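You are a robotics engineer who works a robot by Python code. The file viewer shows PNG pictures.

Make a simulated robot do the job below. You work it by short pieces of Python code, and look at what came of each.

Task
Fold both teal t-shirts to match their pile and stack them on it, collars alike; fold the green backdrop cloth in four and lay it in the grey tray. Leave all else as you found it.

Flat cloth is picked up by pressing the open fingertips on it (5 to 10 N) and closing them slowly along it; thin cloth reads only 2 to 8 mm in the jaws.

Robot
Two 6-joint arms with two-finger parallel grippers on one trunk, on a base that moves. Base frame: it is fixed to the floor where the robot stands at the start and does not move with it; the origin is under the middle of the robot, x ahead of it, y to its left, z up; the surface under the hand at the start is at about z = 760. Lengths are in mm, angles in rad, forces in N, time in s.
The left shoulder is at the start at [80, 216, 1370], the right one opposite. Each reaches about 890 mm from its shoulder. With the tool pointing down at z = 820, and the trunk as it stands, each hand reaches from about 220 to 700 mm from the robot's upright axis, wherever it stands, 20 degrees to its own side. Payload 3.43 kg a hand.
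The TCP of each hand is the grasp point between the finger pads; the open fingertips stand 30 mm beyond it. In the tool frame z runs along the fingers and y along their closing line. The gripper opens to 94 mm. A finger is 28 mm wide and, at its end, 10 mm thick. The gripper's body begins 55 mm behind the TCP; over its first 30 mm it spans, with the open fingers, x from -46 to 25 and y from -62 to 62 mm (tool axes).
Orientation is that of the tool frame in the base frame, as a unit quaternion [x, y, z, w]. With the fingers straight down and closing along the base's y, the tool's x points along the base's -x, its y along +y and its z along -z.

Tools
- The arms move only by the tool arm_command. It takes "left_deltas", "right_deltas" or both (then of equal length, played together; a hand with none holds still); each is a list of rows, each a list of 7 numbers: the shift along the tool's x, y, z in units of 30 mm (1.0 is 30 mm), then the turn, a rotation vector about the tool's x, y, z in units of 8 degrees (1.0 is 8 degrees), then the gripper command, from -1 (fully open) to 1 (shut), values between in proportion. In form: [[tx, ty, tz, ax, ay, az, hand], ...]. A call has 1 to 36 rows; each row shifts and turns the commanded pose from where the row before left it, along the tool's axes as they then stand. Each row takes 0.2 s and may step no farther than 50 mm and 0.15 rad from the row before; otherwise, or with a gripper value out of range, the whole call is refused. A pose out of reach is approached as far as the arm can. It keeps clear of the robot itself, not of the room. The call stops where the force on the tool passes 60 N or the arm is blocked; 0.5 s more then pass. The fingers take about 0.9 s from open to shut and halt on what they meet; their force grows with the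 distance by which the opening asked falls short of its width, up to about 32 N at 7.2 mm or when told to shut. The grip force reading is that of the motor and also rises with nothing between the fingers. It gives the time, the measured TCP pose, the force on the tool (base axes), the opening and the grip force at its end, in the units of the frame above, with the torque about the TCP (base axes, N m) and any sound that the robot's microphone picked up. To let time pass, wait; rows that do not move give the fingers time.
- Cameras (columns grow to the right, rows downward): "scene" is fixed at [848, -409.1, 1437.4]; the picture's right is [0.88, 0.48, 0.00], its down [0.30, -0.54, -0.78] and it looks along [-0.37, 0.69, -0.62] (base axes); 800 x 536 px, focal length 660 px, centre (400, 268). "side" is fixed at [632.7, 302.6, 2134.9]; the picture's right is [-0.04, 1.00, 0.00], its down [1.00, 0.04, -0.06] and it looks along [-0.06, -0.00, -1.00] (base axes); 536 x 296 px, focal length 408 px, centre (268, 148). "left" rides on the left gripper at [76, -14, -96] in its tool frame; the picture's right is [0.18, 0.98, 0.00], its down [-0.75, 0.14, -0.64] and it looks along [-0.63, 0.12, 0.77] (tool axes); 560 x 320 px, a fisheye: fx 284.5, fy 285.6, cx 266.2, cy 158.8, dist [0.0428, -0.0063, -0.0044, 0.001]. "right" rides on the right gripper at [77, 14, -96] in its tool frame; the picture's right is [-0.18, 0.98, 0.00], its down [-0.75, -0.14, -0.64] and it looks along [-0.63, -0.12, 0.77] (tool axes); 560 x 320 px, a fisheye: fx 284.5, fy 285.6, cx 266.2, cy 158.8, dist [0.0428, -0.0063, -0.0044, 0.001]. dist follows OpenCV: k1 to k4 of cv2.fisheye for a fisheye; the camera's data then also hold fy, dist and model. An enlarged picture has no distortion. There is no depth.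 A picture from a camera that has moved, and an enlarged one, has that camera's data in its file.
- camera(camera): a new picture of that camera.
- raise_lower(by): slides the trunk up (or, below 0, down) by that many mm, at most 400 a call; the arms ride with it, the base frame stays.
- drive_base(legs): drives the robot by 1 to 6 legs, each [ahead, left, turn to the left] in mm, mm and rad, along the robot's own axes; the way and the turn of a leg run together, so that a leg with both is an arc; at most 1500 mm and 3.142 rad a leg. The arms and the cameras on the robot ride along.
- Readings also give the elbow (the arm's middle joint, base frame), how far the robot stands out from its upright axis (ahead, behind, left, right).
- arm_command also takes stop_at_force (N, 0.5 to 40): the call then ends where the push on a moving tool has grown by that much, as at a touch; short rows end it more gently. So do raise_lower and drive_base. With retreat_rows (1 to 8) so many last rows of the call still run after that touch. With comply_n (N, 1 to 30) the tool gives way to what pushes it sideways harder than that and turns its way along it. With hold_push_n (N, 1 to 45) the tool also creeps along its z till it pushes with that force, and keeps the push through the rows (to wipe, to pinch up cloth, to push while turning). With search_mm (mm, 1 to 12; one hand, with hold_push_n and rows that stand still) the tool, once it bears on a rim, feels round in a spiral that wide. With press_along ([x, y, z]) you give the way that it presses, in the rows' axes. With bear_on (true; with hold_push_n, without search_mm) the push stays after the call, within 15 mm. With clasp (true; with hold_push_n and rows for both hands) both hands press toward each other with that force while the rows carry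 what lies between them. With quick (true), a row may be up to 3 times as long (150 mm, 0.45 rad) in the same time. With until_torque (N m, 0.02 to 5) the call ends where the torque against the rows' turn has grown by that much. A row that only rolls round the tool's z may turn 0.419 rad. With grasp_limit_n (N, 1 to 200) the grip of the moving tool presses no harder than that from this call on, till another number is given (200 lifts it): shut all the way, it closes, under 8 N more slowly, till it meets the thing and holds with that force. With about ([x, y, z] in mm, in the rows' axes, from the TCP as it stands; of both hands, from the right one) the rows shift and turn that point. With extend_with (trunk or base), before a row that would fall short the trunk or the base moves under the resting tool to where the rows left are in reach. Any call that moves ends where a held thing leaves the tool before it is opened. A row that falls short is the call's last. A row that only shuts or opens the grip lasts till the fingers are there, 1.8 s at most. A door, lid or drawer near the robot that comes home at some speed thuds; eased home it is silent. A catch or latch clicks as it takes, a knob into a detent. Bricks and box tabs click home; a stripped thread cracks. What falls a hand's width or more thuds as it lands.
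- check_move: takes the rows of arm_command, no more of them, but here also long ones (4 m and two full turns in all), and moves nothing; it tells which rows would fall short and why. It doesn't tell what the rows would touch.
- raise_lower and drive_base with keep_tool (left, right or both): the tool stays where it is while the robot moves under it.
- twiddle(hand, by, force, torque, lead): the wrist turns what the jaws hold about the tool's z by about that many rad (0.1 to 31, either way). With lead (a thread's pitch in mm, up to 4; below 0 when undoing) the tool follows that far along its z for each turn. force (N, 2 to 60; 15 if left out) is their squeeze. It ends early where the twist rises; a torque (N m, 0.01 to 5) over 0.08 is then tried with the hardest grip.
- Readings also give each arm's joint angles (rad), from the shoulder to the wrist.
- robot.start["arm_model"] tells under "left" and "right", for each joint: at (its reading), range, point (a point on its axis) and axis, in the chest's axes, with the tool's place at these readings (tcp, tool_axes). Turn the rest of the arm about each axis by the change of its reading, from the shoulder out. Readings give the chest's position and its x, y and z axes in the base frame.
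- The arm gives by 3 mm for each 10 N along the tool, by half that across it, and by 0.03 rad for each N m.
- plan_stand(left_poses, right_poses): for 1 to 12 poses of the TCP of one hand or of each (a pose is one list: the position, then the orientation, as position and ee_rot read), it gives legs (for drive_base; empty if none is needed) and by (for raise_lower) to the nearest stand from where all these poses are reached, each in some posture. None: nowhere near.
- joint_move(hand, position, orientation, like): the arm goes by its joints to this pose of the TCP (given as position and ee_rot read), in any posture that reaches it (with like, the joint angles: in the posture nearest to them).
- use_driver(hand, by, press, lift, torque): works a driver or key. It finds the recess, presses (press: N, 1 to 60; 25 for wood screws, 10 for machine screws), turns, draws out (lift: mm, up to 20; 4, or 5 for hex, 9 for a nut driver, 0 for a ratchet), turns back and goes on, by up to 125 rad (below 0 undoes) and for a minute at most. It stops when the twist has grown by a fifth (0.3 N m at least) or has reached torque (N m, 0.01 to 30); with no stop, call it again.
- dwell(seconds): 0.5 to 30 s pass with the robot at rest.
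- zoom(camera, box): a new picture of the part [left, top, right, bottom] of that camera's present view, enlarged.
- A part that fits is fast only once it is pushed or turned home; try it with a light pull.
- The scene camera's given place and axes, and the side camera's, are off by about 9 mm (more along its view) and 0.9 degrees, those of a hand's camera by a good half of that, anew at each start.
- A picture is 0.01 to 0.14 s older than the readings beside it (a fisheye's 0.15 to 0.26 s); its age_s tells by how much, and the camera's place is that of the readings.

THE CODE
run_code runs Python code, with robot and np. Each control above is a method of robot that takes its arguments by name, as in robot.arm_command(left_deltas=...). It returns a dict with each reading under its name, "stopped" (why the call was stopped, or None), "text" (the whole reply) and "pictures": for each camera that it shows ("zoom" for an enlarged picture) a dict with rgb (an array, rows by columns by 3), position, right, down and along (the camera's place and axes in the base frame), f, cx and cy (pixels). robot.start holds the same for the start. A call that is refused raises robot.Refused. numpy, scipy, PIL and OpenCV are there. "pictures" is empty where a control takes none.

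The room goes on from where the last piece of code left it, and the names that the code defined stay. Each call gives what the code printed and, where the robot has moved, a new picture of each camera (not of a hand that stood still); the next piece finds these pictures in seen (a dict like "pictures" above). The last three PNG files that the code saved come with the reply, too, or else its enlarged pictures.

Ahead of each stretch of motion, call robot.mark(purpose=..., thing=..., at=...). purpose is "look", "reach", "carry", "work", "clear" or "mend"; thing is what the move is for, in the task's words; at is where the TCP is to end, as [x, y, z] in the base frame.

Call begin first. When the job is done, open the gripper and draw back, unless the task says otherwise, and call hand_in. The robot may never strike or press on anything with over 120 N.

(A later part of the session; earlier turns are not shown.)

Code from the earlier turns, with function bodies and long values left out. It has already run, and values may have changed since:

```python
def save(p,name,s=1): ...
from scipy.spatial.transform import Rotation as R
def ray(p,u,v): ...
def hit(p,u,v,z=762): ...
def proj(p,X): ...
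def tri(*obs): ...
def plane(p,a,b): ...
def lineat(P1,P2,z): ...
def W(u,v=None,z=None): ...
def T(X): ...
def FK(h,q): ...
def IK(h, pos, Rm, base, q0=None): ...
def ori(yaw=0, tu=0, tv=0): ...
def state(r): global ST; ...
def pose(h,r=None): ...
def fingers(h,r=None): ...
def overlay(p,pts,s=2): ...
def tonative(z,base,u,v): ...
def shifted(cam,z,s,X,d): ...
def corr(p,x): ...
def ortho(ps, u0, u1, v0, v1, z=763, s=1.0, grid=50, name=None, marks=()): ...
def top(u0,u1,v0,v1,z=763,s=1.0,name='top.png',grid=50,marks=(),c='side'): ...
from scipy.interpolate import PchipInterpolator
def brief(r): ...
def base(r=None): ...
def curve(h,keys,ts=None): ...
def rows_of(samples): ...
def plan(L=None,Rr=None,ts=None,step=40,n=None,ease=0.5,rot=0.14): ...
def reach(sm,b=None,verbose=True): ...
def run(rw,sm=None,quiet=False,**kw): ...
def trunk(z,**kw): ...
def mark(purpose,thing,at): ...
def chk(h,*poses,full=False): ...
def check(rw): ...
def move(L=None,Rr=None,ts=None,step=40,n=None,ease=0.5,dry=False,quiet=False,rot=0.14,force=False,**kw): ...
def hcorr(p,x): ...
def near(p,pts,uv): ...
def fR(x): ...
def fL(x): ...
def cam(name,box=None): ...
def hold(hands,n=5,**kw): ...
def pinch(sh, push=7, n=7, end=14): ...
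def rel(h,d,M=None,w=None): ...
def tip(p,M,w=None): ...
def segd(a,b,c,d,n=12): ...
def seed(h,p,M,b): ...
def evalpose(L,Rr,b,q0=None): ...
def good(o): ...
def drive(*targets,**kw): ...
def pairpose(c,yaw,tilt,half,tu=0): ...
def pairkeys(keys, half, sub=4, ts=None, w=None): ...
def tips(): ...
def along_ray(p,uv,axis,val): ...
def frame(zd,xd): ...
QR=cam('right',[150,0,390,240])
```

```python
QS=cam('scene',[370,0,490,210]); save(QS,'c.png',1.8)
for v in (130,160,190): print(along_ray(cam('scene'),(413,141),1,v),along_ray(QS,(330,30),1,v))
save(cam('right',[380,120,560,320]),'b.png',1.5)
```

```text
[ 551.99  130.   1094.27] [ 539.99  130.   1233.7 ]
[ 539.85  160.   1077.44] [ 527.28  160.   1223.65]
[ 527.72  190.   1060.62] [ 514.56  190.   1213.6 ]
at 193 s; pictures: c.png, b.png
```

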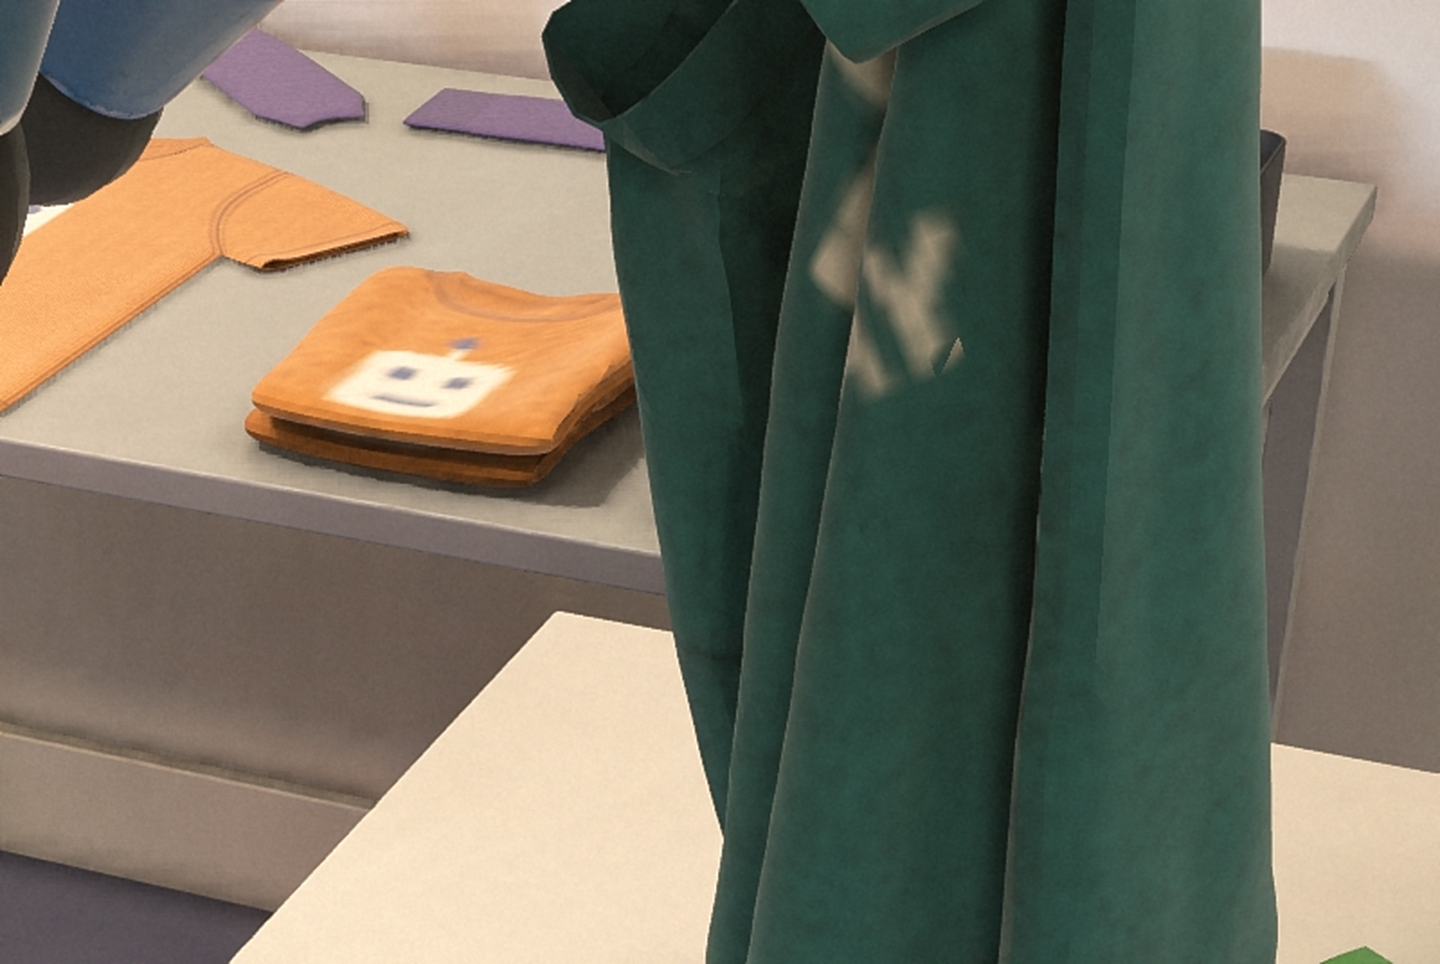

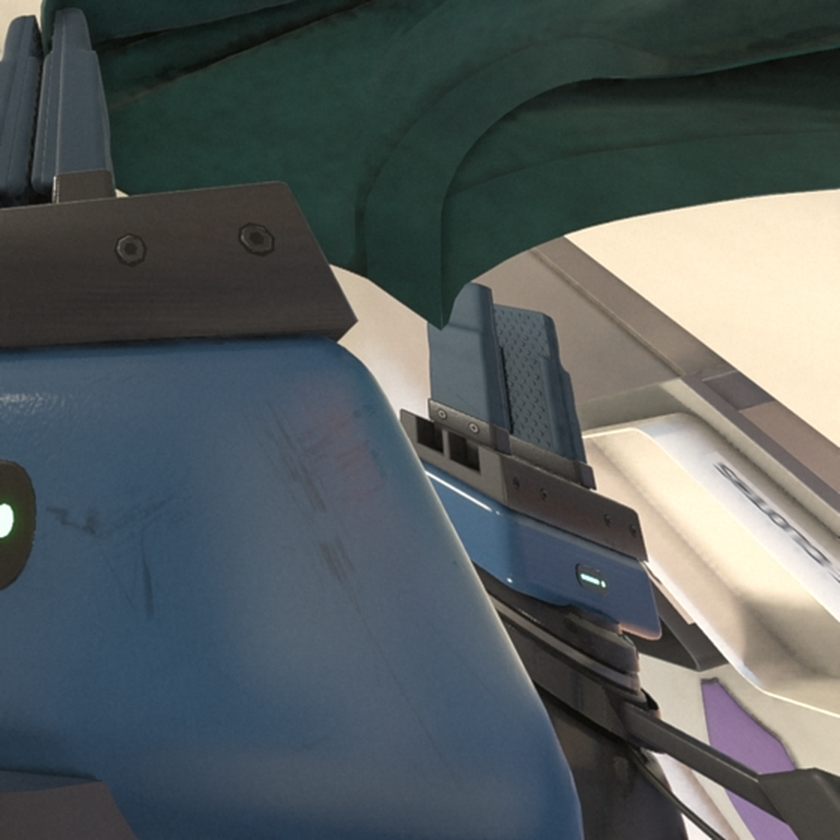

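```python
mark('reach','crumpled teal t-shirt, the other shoulder',[545,150,1100])
Ml=frame((0.80,-0.48,-0.36),(0,0,-1))
r=move(L=[tip((510,290,1180),frame((0.78,-0.4,-0.48),(-0.3,-0.4,-0.8)),44),tip((478,195,1135),Ml,44)])
QL=cam('left',[150,0,390,240]); save(QL,'a.png',2)
```

```text
t=195.4 stopped=None base=[  47.56  223.12    0.01 1464.5 ]
 left p=[ 453.7  208.8 1146.3] z=[ 0.8  -0.48 -0.36] y=[0.51 0.86 0.  ] F=[-2.   1.1 -1.5] w=44.6 gf=0.0 q=[-0.67 -0.34  0.    2.38 -0.16 -0.85  0.16]
 right p=[ 610.8  118.5 1475.9] z=[ 0.98  0.   -0.18] y=[-0.18  0.   -0.98] F=[ 4.  -4.2 -3.2] w=6.3 gf=31.9 q=[-0.37  0.65  0.    2.43 -0.37 -1.69 -1.54]
  left joints allow a turn about the tool's z of: [3.142, -2.793]
at 195 s; pictures: scene, left, side, a.png
```

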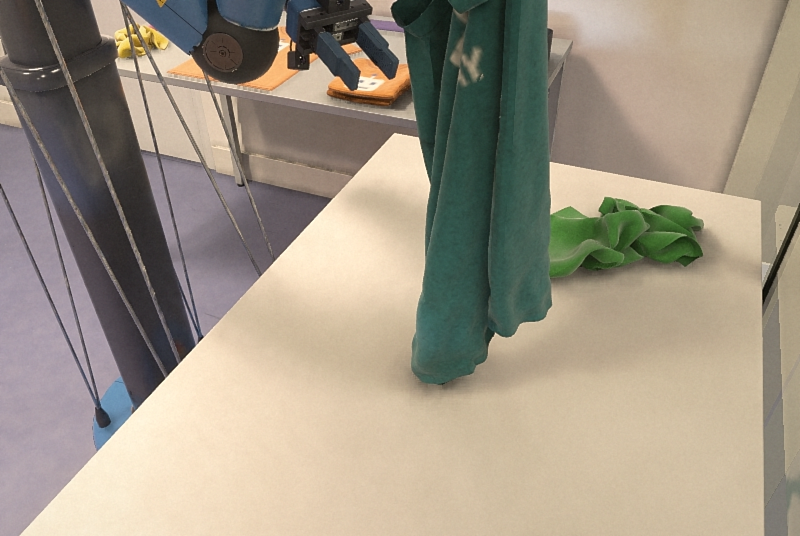

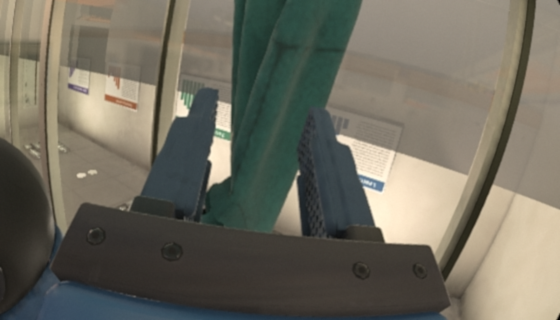

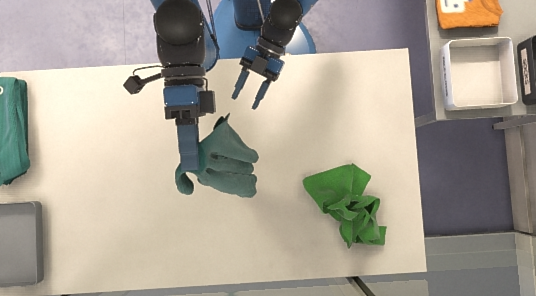

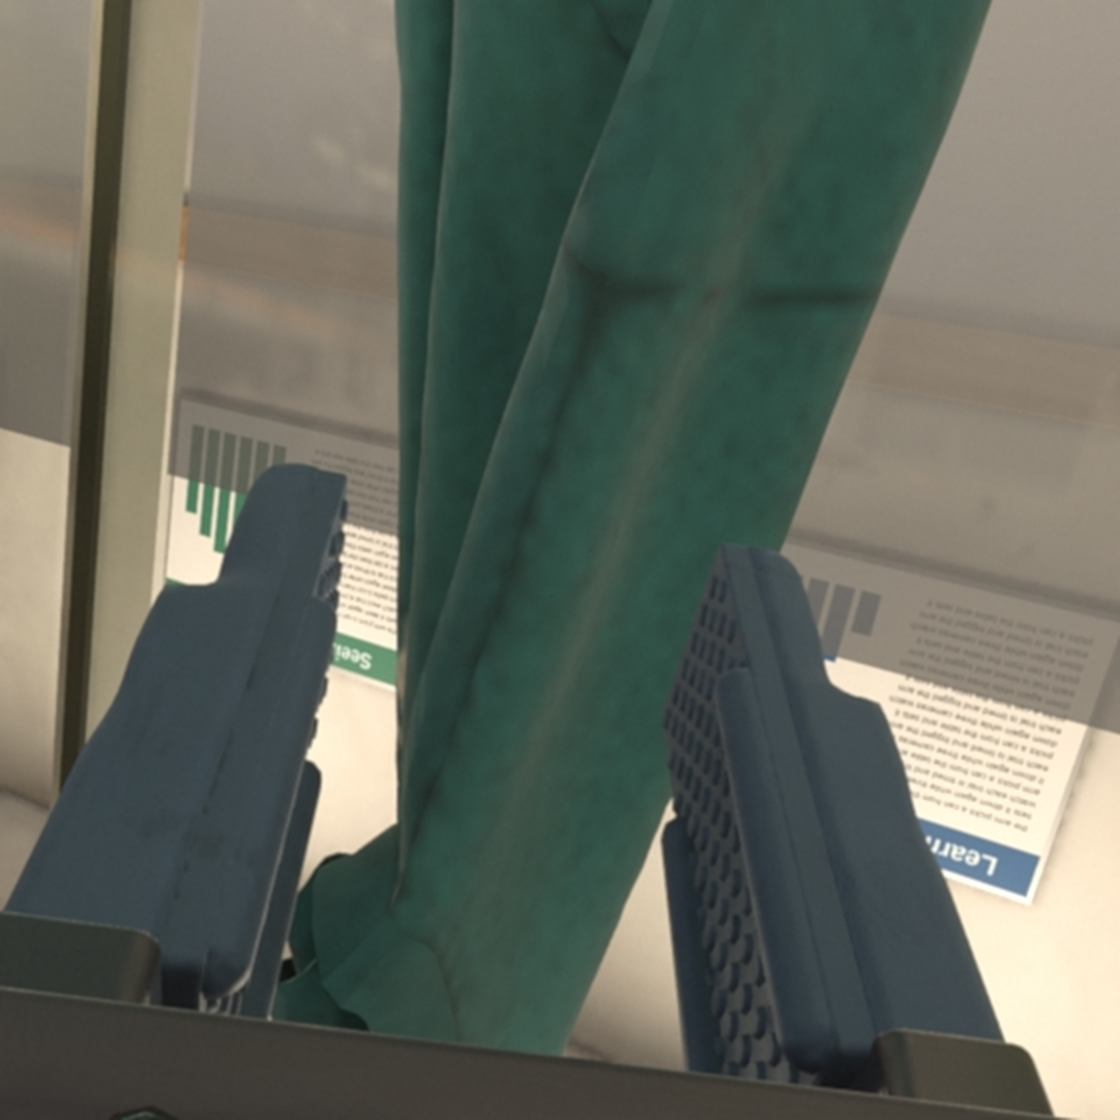

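```python
X,e=tri((QS,683/1.8,652/1.8),(QL,575/2,260/2)); print('edge',T(X),e)
X,e=tri((QS,683/1.8,652/1.8),(QL,600/2,287/2)); SH=T(X); print('shoulder',SH,e)
X,e=tri((QS,607/1.8,135/1.8),(QL,395/2,900/2)); print('neck',T(X),e)
print([along_ray(QL,(875/2,297/2),0,u) for u in (570,590,610)])
for yaw in (-30,-20,-10,0,10):
  for pit in (20,5):
    d=np.array([np.cos(np.radians(yaw))*np.cos(np.radians(pit)),np.sin(np.radians(yaw))*np.cos(np.radians(pit)),-np.sin(np.radians(pit))]); M=frame(d,(0,0,-1))
    print(yaw,pit,chk('left',tip(SH-40*d,M)[:2],tip(SH+25*d,M)[:2])[:90])
```

```text
edge [ 554.78  154.73 1084.51] [2.9, 2.9]
shoulder [ 554.95  158.49 1085.92] [6.1, 6.1]
neck [ 533.26  150.91 1211.66] [2.6, 2.6]
[array([ 570.  ,  209.77, 1084.68]), array([ 590.  ,  205.48, 1082.57]), array([ 610.  ,  201.19, 1080.46])]
-30 20 every row is in reach
-30 5 every row is in reach
-20 20 every row is in reach
-20 5 every row is in reach
-10 20 left hand would fall short: row 1, 2 (row 1: the arm would meet the other arm; short by 20
-10 5 every row is in reach
0 20 left hand would fall short: row 1, 2 (row 1: the arm would meet the other arm; short by 39
0 5 left hand would fall short: row 1 (row 1: the arm would meet the other arm; short by 38.0 
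10 20 left hand would fall short: row 1, 2 (row 1: the arm would meet the other arm; short by 52
10 5 left hand would fall short: row 1, 2 (row 1: the arm would meet the other arm; short by 57
at 195 s; pictures: scene, side
```

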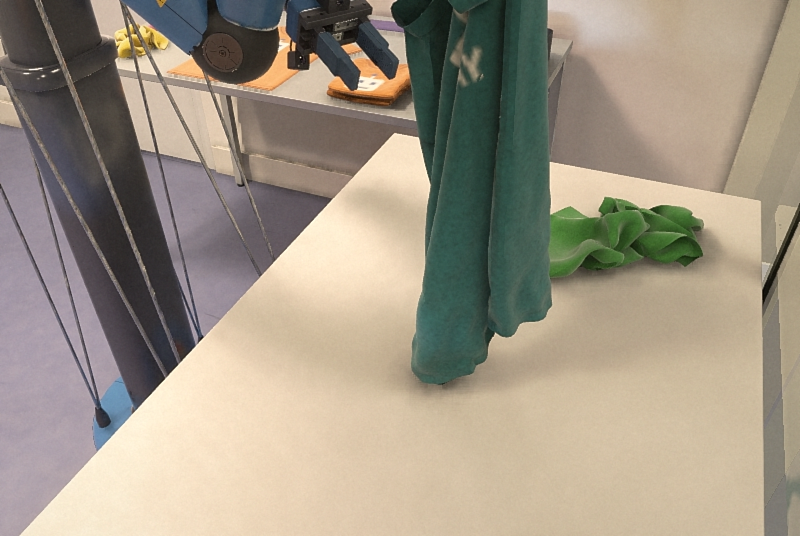

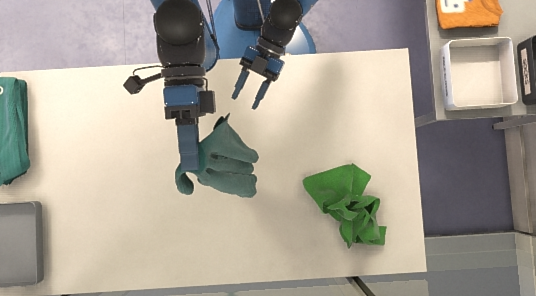

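```python
d=np.array([np.cos(np.radians(-13))*np.cos(np.radians(6)),np.sin(np.radians(-13))*np.cos(np.radians(6)),-np.sin(np.radians(6))]); Ml=frame(d,(0,0,-1))
G=np.array([580,166,1085.])
r=move(L=[tip(G-60*d,Ml,52),tip(G,Ml,52)],ts=[1,2],n=9)
QL=cam('left',[150,0,390,240]); save(QL,'a.png',1.5); save(cam('scene',[330,60,490,210]),'c.png',1.3)
```

```text
t=197.7 stopped=None base=[  47.56  223.12    0.01 1464.5 ]
 left p=[ 551.   172.5 1088.1] z=[ 0.97 -0.23 -0.11] y=[ 0.23  0.97 -0.  ] F=[-2.6 -0.9 -1.7] w=51.7 gf=0.0 q=[-0.77 -0.11  0.    1.83 -1.13 -0.59  1.13]
 right p=[ 611.   118.5 1475.8] z=[ 0.98  0.   -0.18] y=[-0.18  0.   -0.98] F=[ 3.9 -4.3 -3.1] w=6.3 gf=31.6 q=[-0.37  0.65  0.    2.43 -0.37 -1.69 -1.54]
  left joints allow a turn about the tool's z of: [4.014, -1.745]
at 198 s; pictures: scene, left, side, a.png, c.png
```

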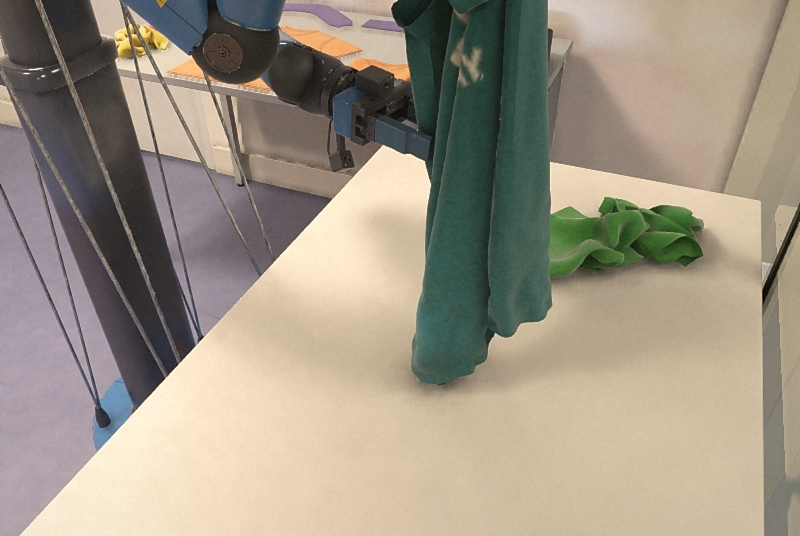

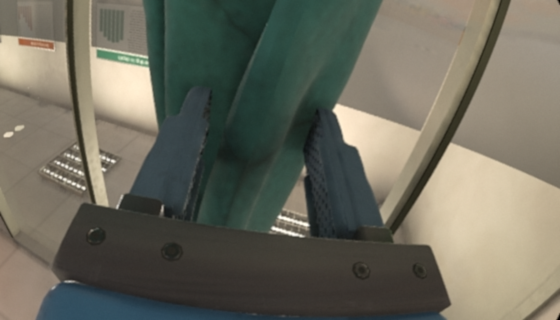

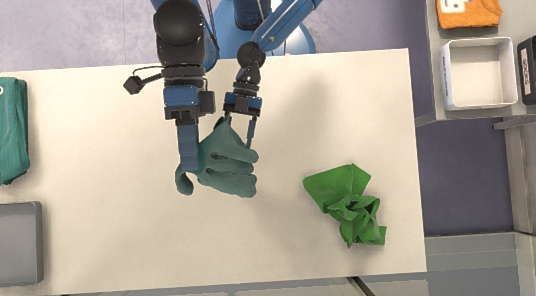

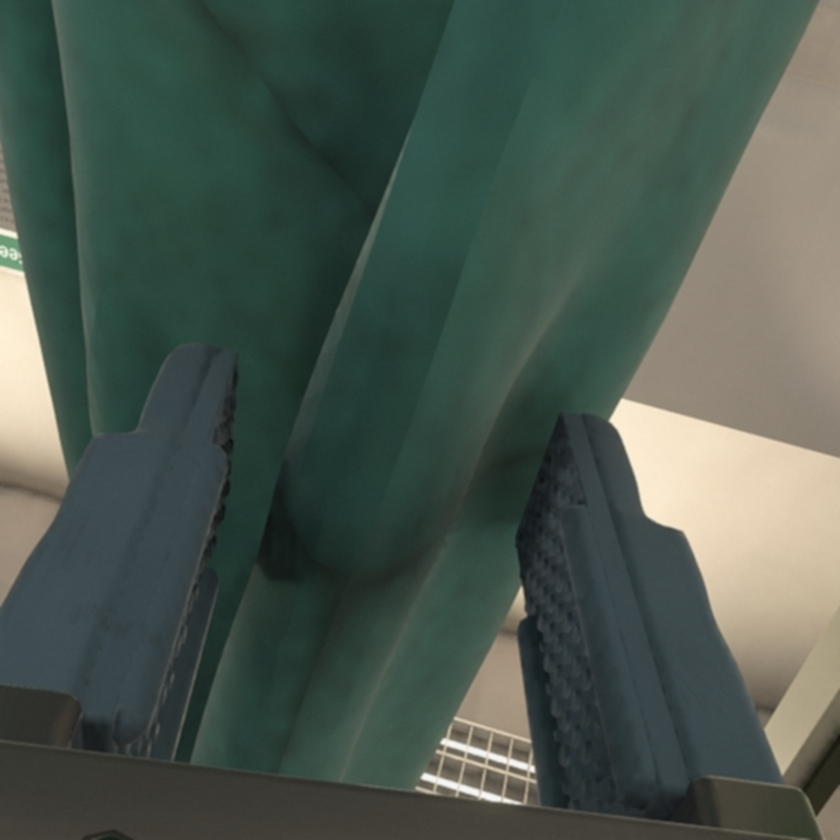

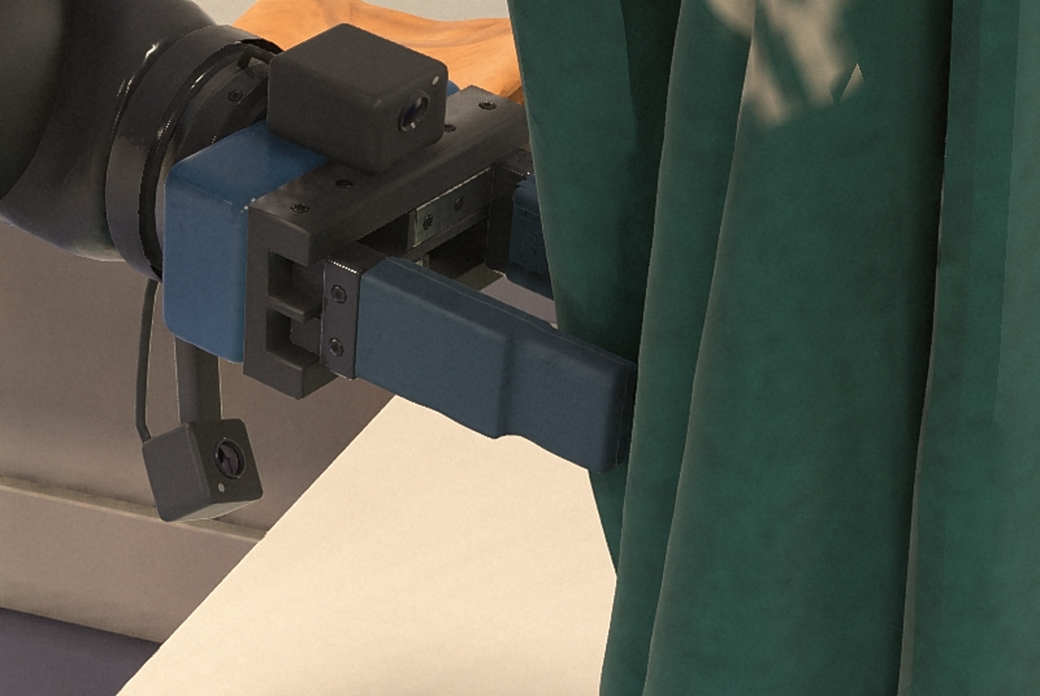

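```python
r=pinch({'left':(0,0,0)},push=None,n=3,end=16)
QL=cam('left',[150,0,390,240]); save(QL,'a.png',1.5)
```

```text
t=205.1 stopped=None base=[  47.56  223.12    0.01 1464.5 ]
 left p=[ 551.1  172.9 1088. ] z=[ 0.97 -0.23 -0.1 ] y=[0.23 0.97 0.  ] F=[-2.8 -0.4 -0.7] w=7.0 gf=5.6 q=[-0.76 -0.11  0.    1.82 -1.15 -0.58  1.13]
 right p=[ 610.8  118.6 1475.9] z=[ 0.98  0.   -0.18] y=[-0.18  0.   -0.98] F=[ 4.2 -4.  -3.3] w=6.3 gf=32.1 q=[-0.37  0.65  0.    2.43 -0.37 -1.69 -1.54]
  left joints allow a turn about the tool's z of: [4.014, -1.745]
at 205 s; pictures: scene, left, side, a.png
```

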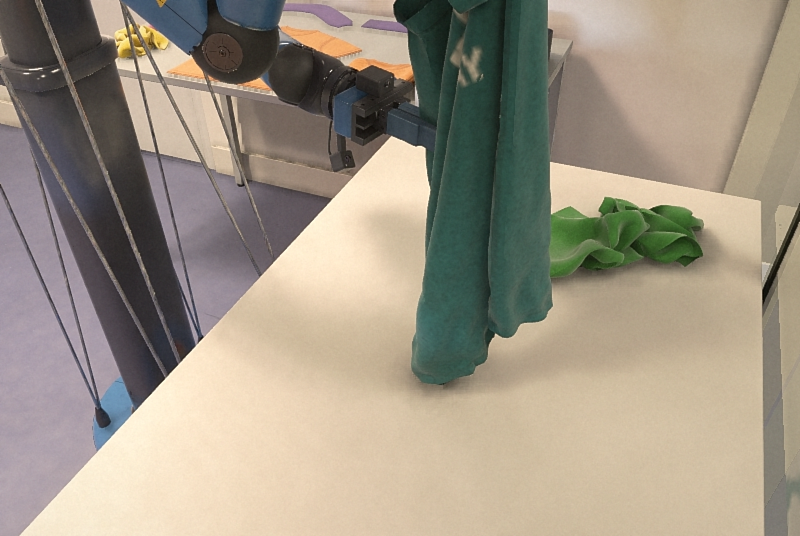

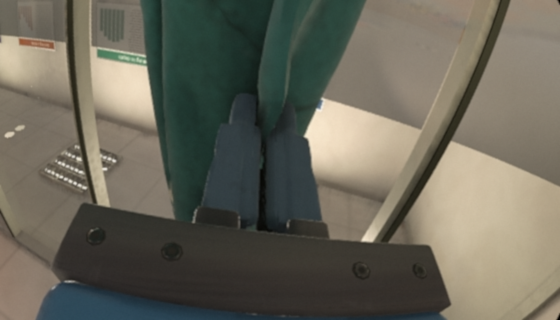

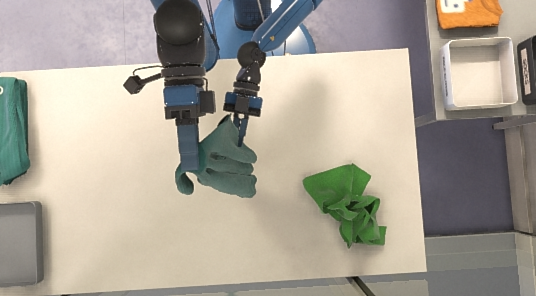

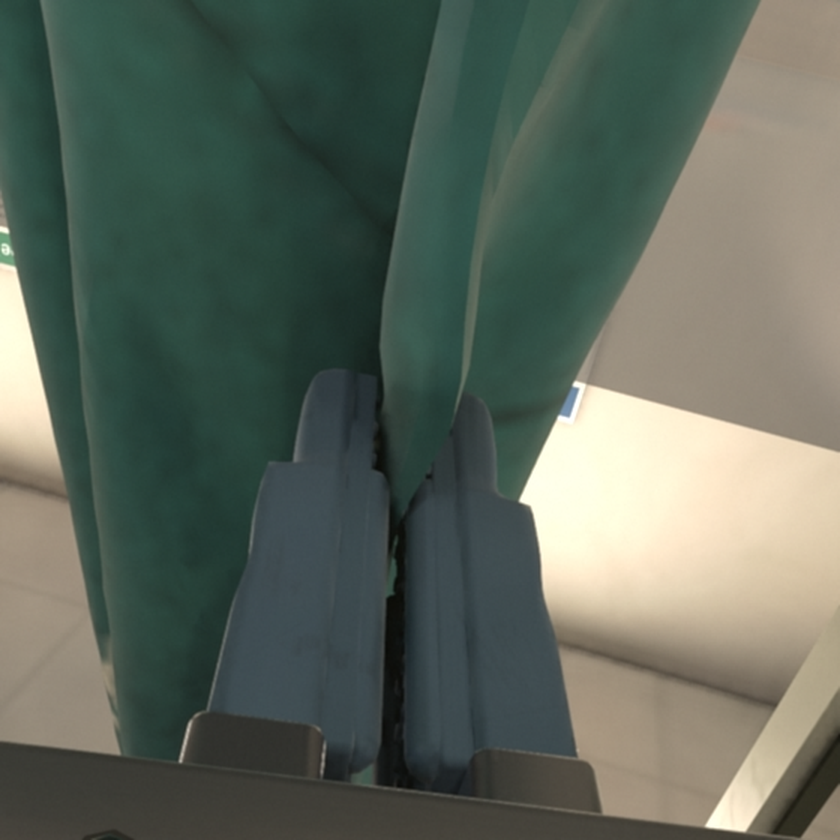

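```python
mark('work','crumpled teal t-shirt: spread it by the shoulders',[640,415,1500])
r=move(L=[tip((590,295,1160),ori(-30,78),0),tip((620,385,1325),ori(-62,78),0),tip((640,410,1500),ori(-90,80),0)],
       Rr=[tip((640,92,1475),ori(90,80),0),tip((640,55,1490),ori(90,80),0),tip((640,38,1500),ori(90,80),0)],ts=[1,2,3],step=36)
save(cam('side',[110,90,400,230]),'a.png',2)
```

```text
t=210.2 stopped=None base=[  47.56  223.12    0.01 1464.5 ]
 left p=[ 610.4  411.3 1504.2] z=[ 0.98 -0.   -0.18] y=[0.18 0.01 0.98] F=[-1.5 -1.1 -2. ] w=7.0 gf=5.9 q=[-0.1   0.74  0.    2.47 -0.09 -1.81 -1.57]
 right p=[ 611.    37.9 1505.2] z=[ 0.98  0.   -0.18] y=[-0.18 -0.   -0.98] F=[ 5.6 -3.7 -2.8] w=6.3 gf=31.9 q=[-0.1   0.74  0.    2.47 -0.11 -1.82 -1.58]
  left joints allow a turn about the tool's z of: [1.396, -4.538] | right joints allow a turn about the tool's z of: [4.538, -1.396]
at 211 s; pictures: scene, right, left, side, a.png
```

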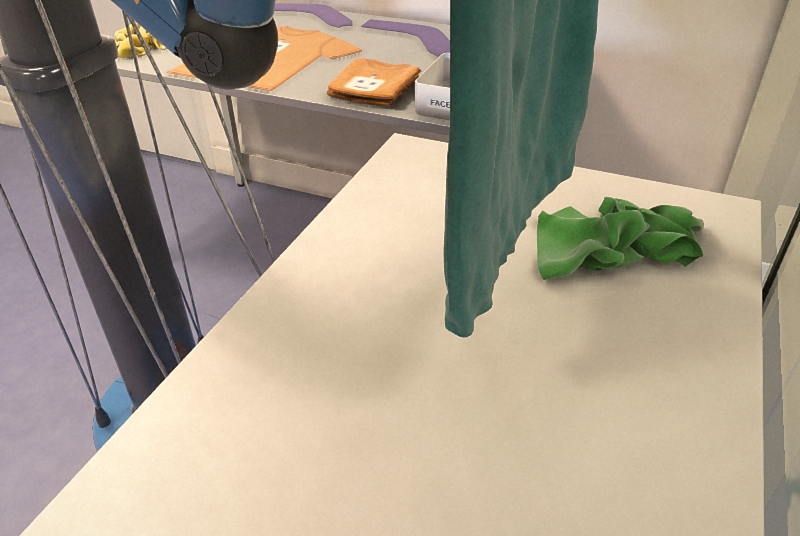

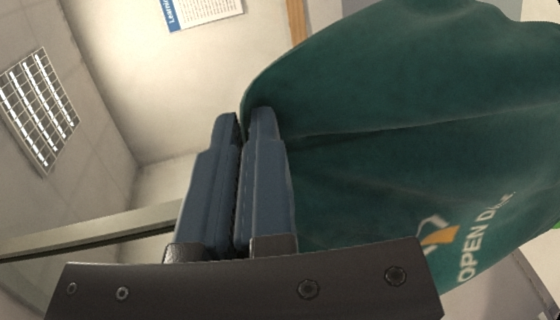

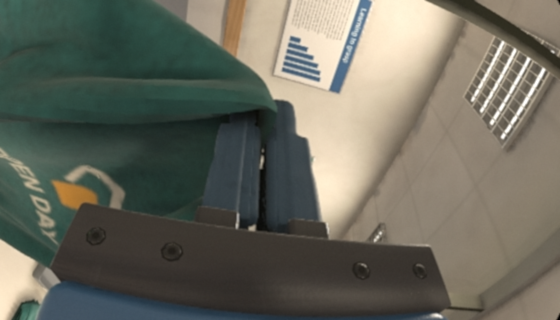

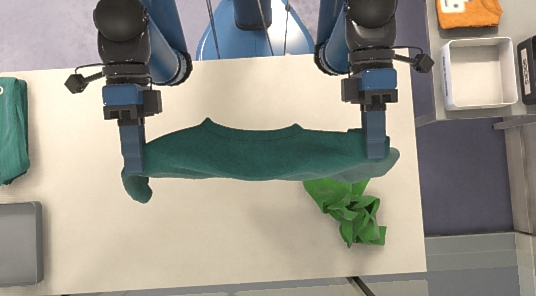

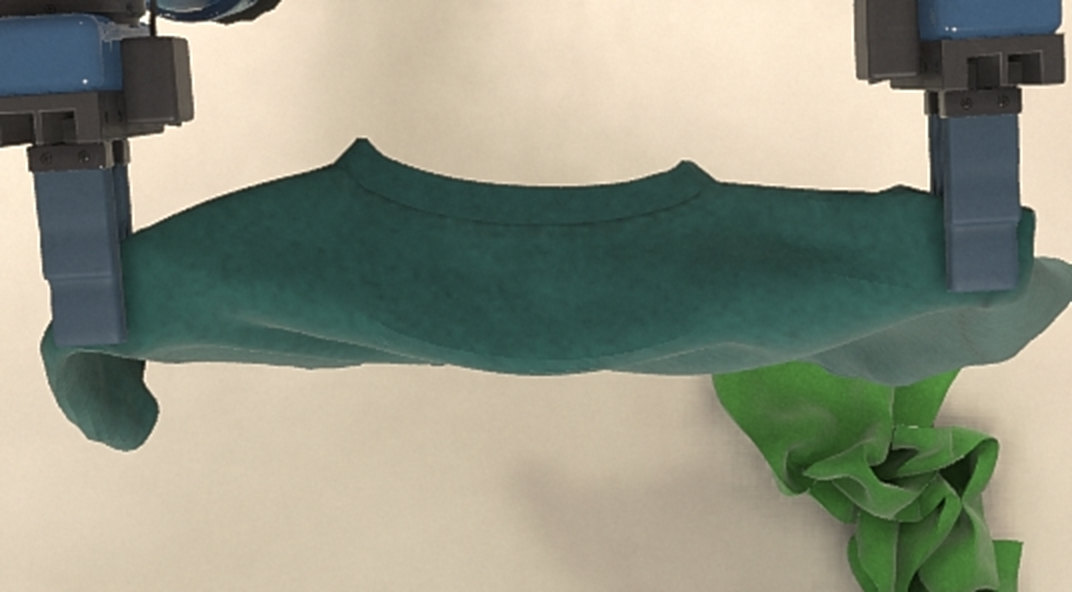

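```python
save(cam('left',[0,0,300,300]),'a.png',1.5); save(cam('right',[260,0,560,300]),'b.png',1.5); save(cam('side',[330,110,430,200]),'c.png',2)
```

```text
at 212 s; pictures: a.png, b.png, c.png
```

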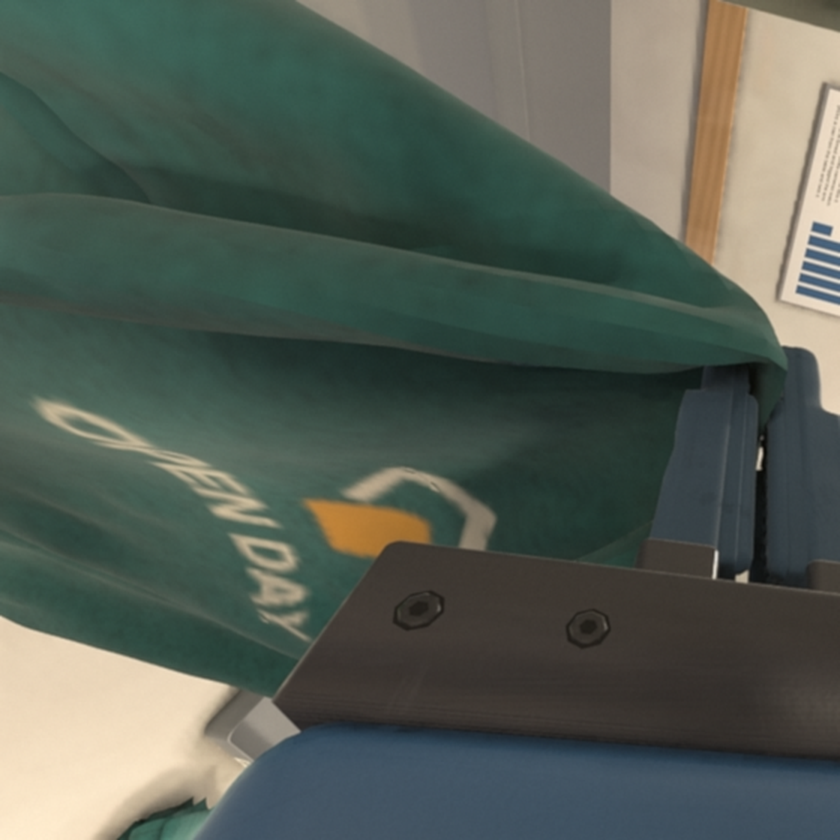

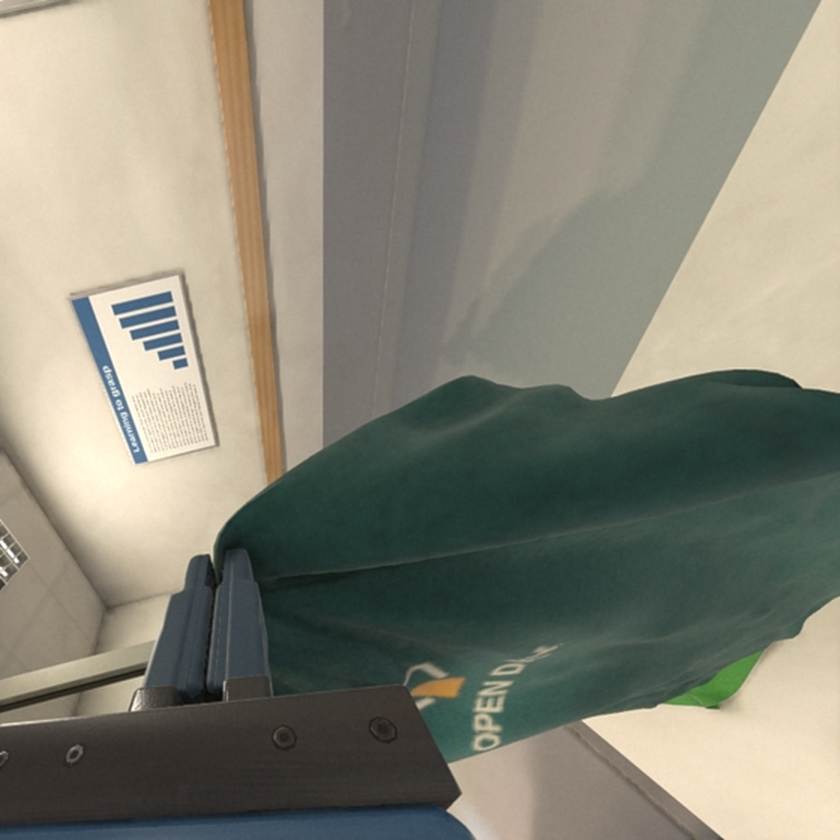

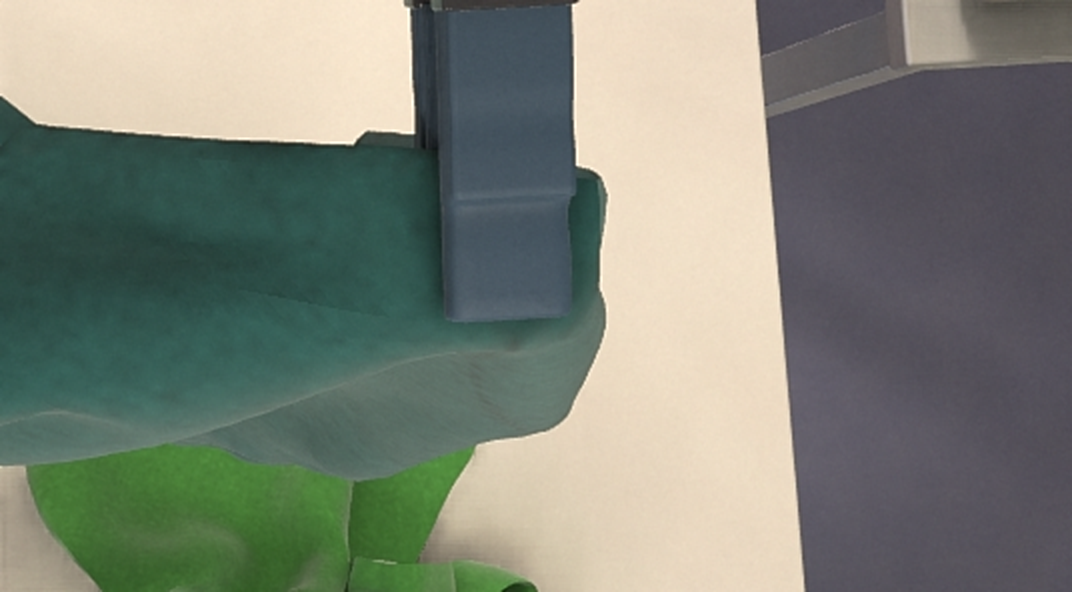

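```python
sdc=cam('side')
for q,z in (((3,40),200),((10,58),200),((35,67),200),((75,66),200),((110,62),200),((126,40),200),((120,15),200),((107,0),200),((138,48),80),((133,33),80),((128,64),80)):
    print(q,T(hit(sdc,*q,z))[:2]-np.array([-127,-673]))
def pairpose(c,yaw,tilt,half,tu=0,flipL=False):
    Rz=R.from_euler('z',yaw,degrees=True).as_matrix(); M=R.from_rotvec(np.radians([0,-tu,0])).as_matrix()@Rz@ori(0,0,-tilt); a=Rz[:,0]
    return tip(np.array(c)+a*half,M@np.diag([-1.,-1,1]) if flipL else M),tip(np.array(c)-a*half,M)
def evalpose2(L,Rr,b,q0):
    o=evalpose(L,Rr,b,q0); return o
Q0={'left':np.array([-0.3,0.5,0,1.8,0,-1.3,-1.57]),'right':np.array([-0.3,0.5,0,1.8,0,-1.3,-1.57])}
for hd,bu in((35,20),(50,0),(50,-50),(65,0)):
  for cz in (1300,1380,1460):
    res=[]
    for z,tl in((1400,80),(1100,65),(790,45)):
        ok=[dv for dv in range(200,801,40) if good(evalpose(*pairpose((455,dv,z),180,tl,195,0,True),(bu,0,np.radians(hd),cz),Q0))]
        res.append((min(ok),max(ok)) if ok else None)
    print(hd,bu,cz,res)
```

```text
(3, 40) [  63.71 -318.28]
(10, 58) [ 153.99 -286.57]
(35, 67) [ 205.16 -167.76]
(75, 66) [211.84  24.13]
(110, 62) [202.44 192.72]
(126, 40) [ 99.3  273.79]
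(120, 15) [-25.78 249.67]
(107, 0) [-104.01  189.56]
(138, 48) [102.49 293.72]
(133, 33) [ 22.68 271.35]
(128, 64) [182.52 239.31]
35 20 1300 [(240, 600), (400, 560), (360, 400)]
35 20 1380 [(240, 600), (400, 560), (280, 320)]
35 20 1460 [(240, 600), (360, 520), None]
50 0 1300 [(280, 640), (360, 640), (440, 480)]
50 0 1380 [(280, 680), (360, 600), (320, 360)]
50 0 1460 [(280, 680), (320, 560), None]
50 -50 1300 [(280, 600), (360, 600), (400, 400)]
50 -50 1380 [(280, 600), (320, 560), None]
50 -50 1460 [(280, 640), (320, 520), None]
65 0 1300 [(320, 720), (360, 720), (440, 560)]
65 0 1380 [(360, 720), (360, 680), (360, 440)]
65 0 1460 [(360, 720), (320, 640), None]
at 212 s; pictures: none, as the robot has not moved
```

```python
def pairkeys(keys,half,sub=4,ts=None,w=None,flipL=False):
    K=np.array(keys,float); t=np.arange(len(K)) if ts is None else np.array(ts,float); f=PchipInterpolator(t,K)
    tt=np.concatenate([np.linspace(t[i],t[i+1],sub+1)[1:] for i in range(len(K)-1)]); L=[];Rr=[]
    for x in tt:
        k=f(x); hf=half if np.isscalar(half) else float(np.interp(x,t,half)); a,b=pairpose(k[:3],k[3],k[4],hf,k[5],flipL); L.append((a[0],a[1],w)); Rr.append((b[0],b[1],w))
    return dict(L=L,Rr=Rr,ts=list(tt))
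s1=cam('scene'); print('hem right corner',along_ray(s1,(465,336),1,20),along_ray(s1,(465,336),1,-10),along_ray(s1,(465,336),0,650))
mark('carry','second teal t-shirt: lay it face down on the table',[455,-320,815])
drive((15,-280,np.radians(35)))
trunk(1385)
a,b=tips(); c=(a+b)/2; yaw=np.degrees(np.arctan2((a-b)[1],(a-b)[0])); print(c,yaw)
K=pairkeys([(*c,yaw,80,0),(475,200,1425,152,80,0),(455,318,1425,180,80,0)],[186.5,190,193],flipL=True)
rw,sm=move(**K,dry=True,step=28)
```

```text
hem right corner [659.58  20.   931.14] [667.98 -10.   961.27] [650.    54.22 896.77]
t=216.3 stopped=None base=[   2.05 -275.52    0.61 1464.5 ]
 left p=[ 364.   203.5 1503.8] z=[ 0.81  0.56 -0.18] y=[0.14 0.11 0.98] F=[-1.8 -2.1 -0.8] w=7.0 gf=5.6 q=[-0.1   0.74  0.    2.47 -0.09 -1.81 -1.57]
 right p=[ 576.2 -103.7 1505. ] z=[ 0.81  0.56 -0.17] y=[-0.14 -0.1  -0.99] F=[ 7.1 -1.9 -2.8] w=6.3 gf=31.9 q=[-0.1   0.74  0.    2.48 -0.11 -1.81 -1.58]
t=218.1 stopped=None base=[   2.23 -275.74    0.61 1384.3 ]
 left p=[ 364.2  202.6 1424.7] z=[ 0.81  0.56 -0.18] y=[0.14 0.11 0.98] F=[-1.1 -2.2 -0.6] w=7.0 gf=6.7 q=[-0.1   0.74  0.    2.47 -0.09 -1.81 -1.57]
 right p=[ 576.9 -104.  1426.1] z=[ 0.81  0.56 -0.17] y=[-0.14 -0.1  -0.99] F=[ 7.4  0.1 -1.7] w=6.3 gf=32.9 q=[-0.1   0.74  0.    2.47 -0.11 -1.81 -1.58]
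[ 494.82   66.12 1420.22] 124.75156652049013
check: 19 every row is in reach
 reach left n 19 err 0 elbow zmin 1142 q [-0.2   0.78  0.    2.27 -1.14 -1.71 -1.49]
 reach right n 19 err 0 elbow zmin 1141 q [-0.21  1.46  0.    0.5   1.   -0.92 -2.48]
at 219 s; pictures: scene, right, left, side
```

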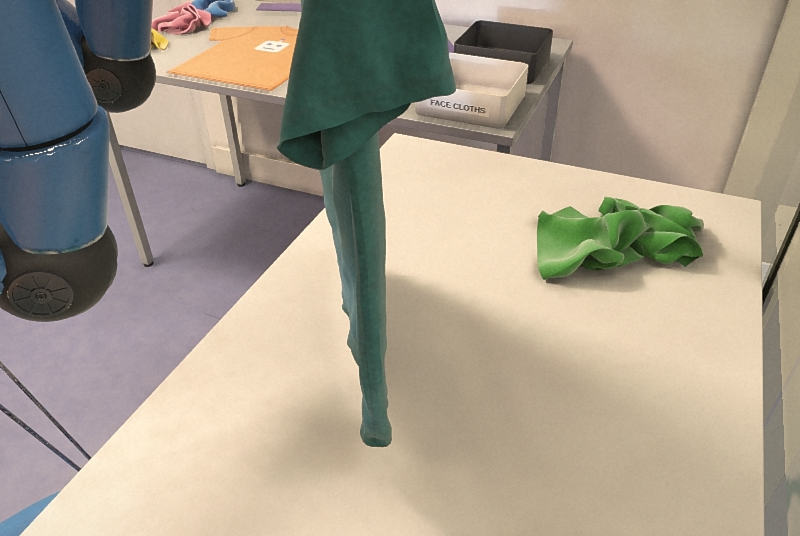

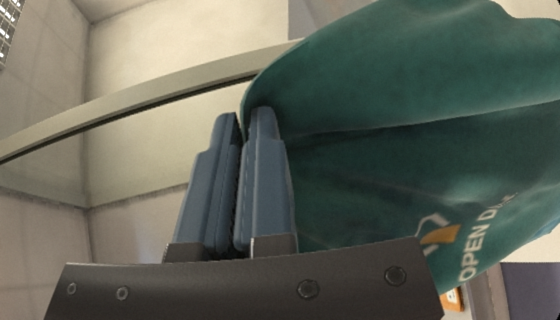

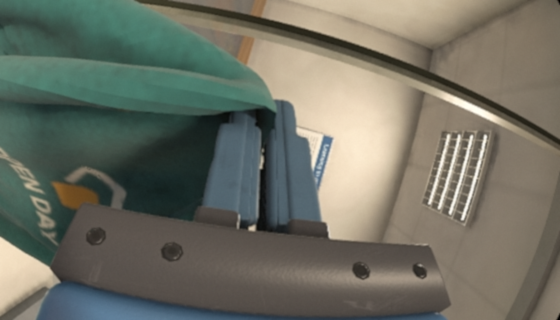

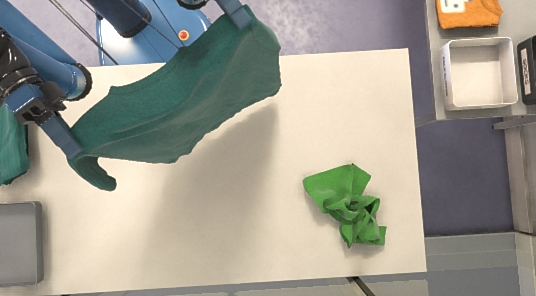

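```python
X,e=tri((cam('scene'),377,445),(cam('side'),174,162)); print('hem far corner',T(X),e)
run(rw)
for rel,z,tl in((500,1295,75),(420,1085,62),(350,940,54),(275,790,45),(275,790,35),(300,790,50)):
    o=evalpose(*pairpose((455,rel,z),180,tl,193,0,True),(2,0,np.radians(35),1385),Q0); print(rel,z,tl,{h:({k:v for k,v in o[h].items()} if h!='aa' else o[h]) for h in o})
```

```text
hem far corner [593.31 -61.51 802.27] [6.2, 6.2]
t=225.5 stopped=None base=[   2.12 -275.83    0.61 1384.4 ]
 left p=[ 261.   288.6 1430.2] z=[ 0.    0.99 -0.17] y=[0.   0.17 0.99] F=[ 1.1 -3.6  0.5] w=7.0 gf=5.9 q=[-0.19  0.78  0.    2.28 -1.14 -1.71 -1.5 ]
 right p=[ 647.1  288.  1429.6] z=[ 0.    0.98 -0.17] y=[ 0.   -0.17 -0.98] F=[ 2.9 -3.1  1. ] w=6.3 gf=32.0 q=[-0.22  1.42  0.    0.57  0.97 -0.94 -2.44]
  left joints allow a turn about the tool's z of: [1.396, -4.363] | right joints allow a turn about the tool's z of: [5.411, -0.524]
500 1295 75 {'left': {'e': 0, 'st': 153, 'col': 294, 'elz': 1069, 'q': array([-0.45,  0.42,  0.  ,  2.38, -1.33, -1.76, -1.23])}, 'right': {'e': 0, 'st': 161, 'col': 298, 'elz': 1216, 'q': array([-0.11,  0.99,  0.  ,  1.15,  0.91, -1.16, -2.33])}, 'aa': 278}
420 1085 62 {'left': {'e': 0, 'st': 95, 'col': 282, 'elz': 1024, 'q': array([-0.64,  0.03,  0.  ,  2.22, -1.2 , -1.89, -0.61])}, 'right': {'e': 0, 'st': 161, 'col': 298, 'elz': 1129, 'q': array([-0.03,  0.69,  0.  ,  1.21,  0.85, -1.21, -2.51])}, 'aa': 238}
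350 940 54 {'left': {'e': 0, 'st': 88, 'col': 279, 'elz': 1021, 'q': array([-0.8 , -0.07,  0.  ,  1.94, -0.99, -1.9 , -0.13])}, 'right': {'e': 0, 'st': 161, 'col': 298, 'elz': 1097, 'q': array([ 0.04,  0.56,  0.  ,  1.07,  0.84, -1.16, -2.74])}, 'aa': 208}
275 790 45 {'left': {'e': 0, 'st': 80, 'col': 272, 'elz': 1022, 'q': array([-0.95, -0.03,  0.  ,  1.51, -0.74, -1.74,  0.31])}, 'right': {'e': 7, 'st': 161, 'col': 298, 'elz': 1097, 'q': array([ 0.12,  0.56,  0.  ,  0.69,  0.81, -0.99, -3.  ])}, 'aa': 232}
275 790 35 {'left': {'e': 0, 'st': 85, 'col': 277, 'elz': 1021, 'q': array([-0.86, -0.07,  0.  ,  1.64, -0.6 , -1.71,  0.21])}, 'right': {'e': 0, 'st': 161, 'col': 298, 'elz': 1109, 'q': array([ 0.08,  0.61,  0.  ,  0.67,  0.61, -1.03, -2.86])}, 'aa': 237}
300 790 50 {'left': {'e': 0, 'st': 82, 'col': 274, 'elz': 1022, 'q': array([-0.92, -0.03,  0.  ,  1.46, -0.83, -1.71,  0.31])}, 'right': {'e': 19, 'st': 161, 'col': 298, 'elz': 1099, 'q': array([ 0.08,  0.56,  0.  ,  0.67,  0.88, -0.92, -3.  ])}, 'aa': 240}
at 226 s; pictures: scene, right, left, side
```

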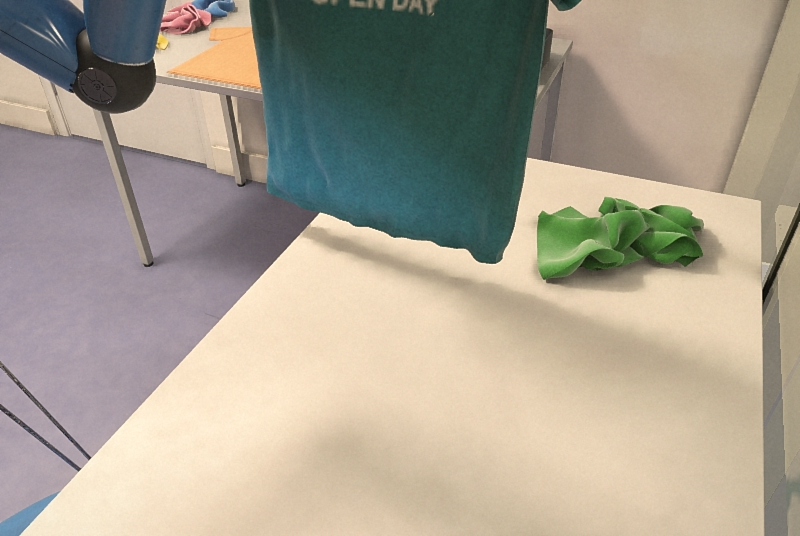

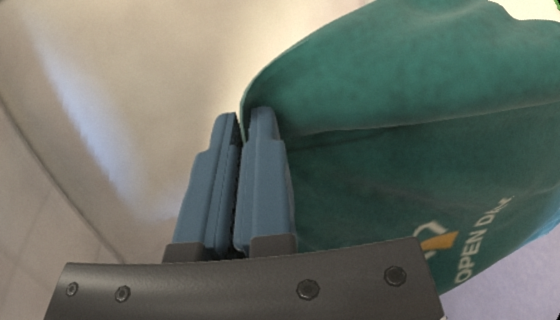

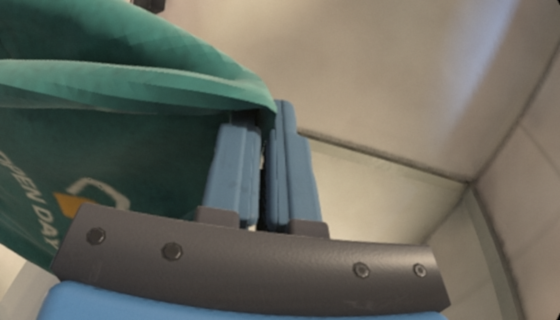

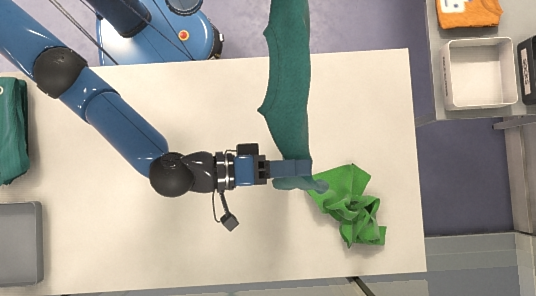

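```python
s1=cam('scene'); print([along_ray(s1,q,1,330) for q in((268,193),(498,263))])
a,b=tips(); c=(a+b)/2
K=pairkeys([(*c,180,80,0),(458,312,1385,180,79,0),(462,275,1352,180,77,0),(465,215,1295,180,74,0)],193,flipL=True,ts=[0,1,2,3.5])
r=move(**K,n=10,ease=0.3,quiet=True)
drive((8,-430,np.radians(35)))
```

```text
[array([197.44, 330.  , 827.02]), array([617.57, 330.  , 797.2 ])]
t=232.9 stopped=None base=[   8.13 -430.36    0.61 1384.4 ]
 left p=[ 277.4   33.1 1304.4] z=[-0.    0.96 -0.28] y=[-0.    0.28  0.96] F=[ 1.6 -1.4  1.2] w=7.0 gf=5.8 q=[-0.48  0.44  0.    2.36 -1.36 -1.79 -1.23]
 right p=[ 662.8   35.3 1304.7] z=[-0.    0.96 -0.27] y=[ 0.   -0.27 -0.96] F=[ 3.4 -3.8  1.4] w=6.3 gf=31.9 q=[-0.1   0.99  0.    1.16  0.91 -1.19 -2.33]
at 233 s; pictures: scene, right, left, side
```

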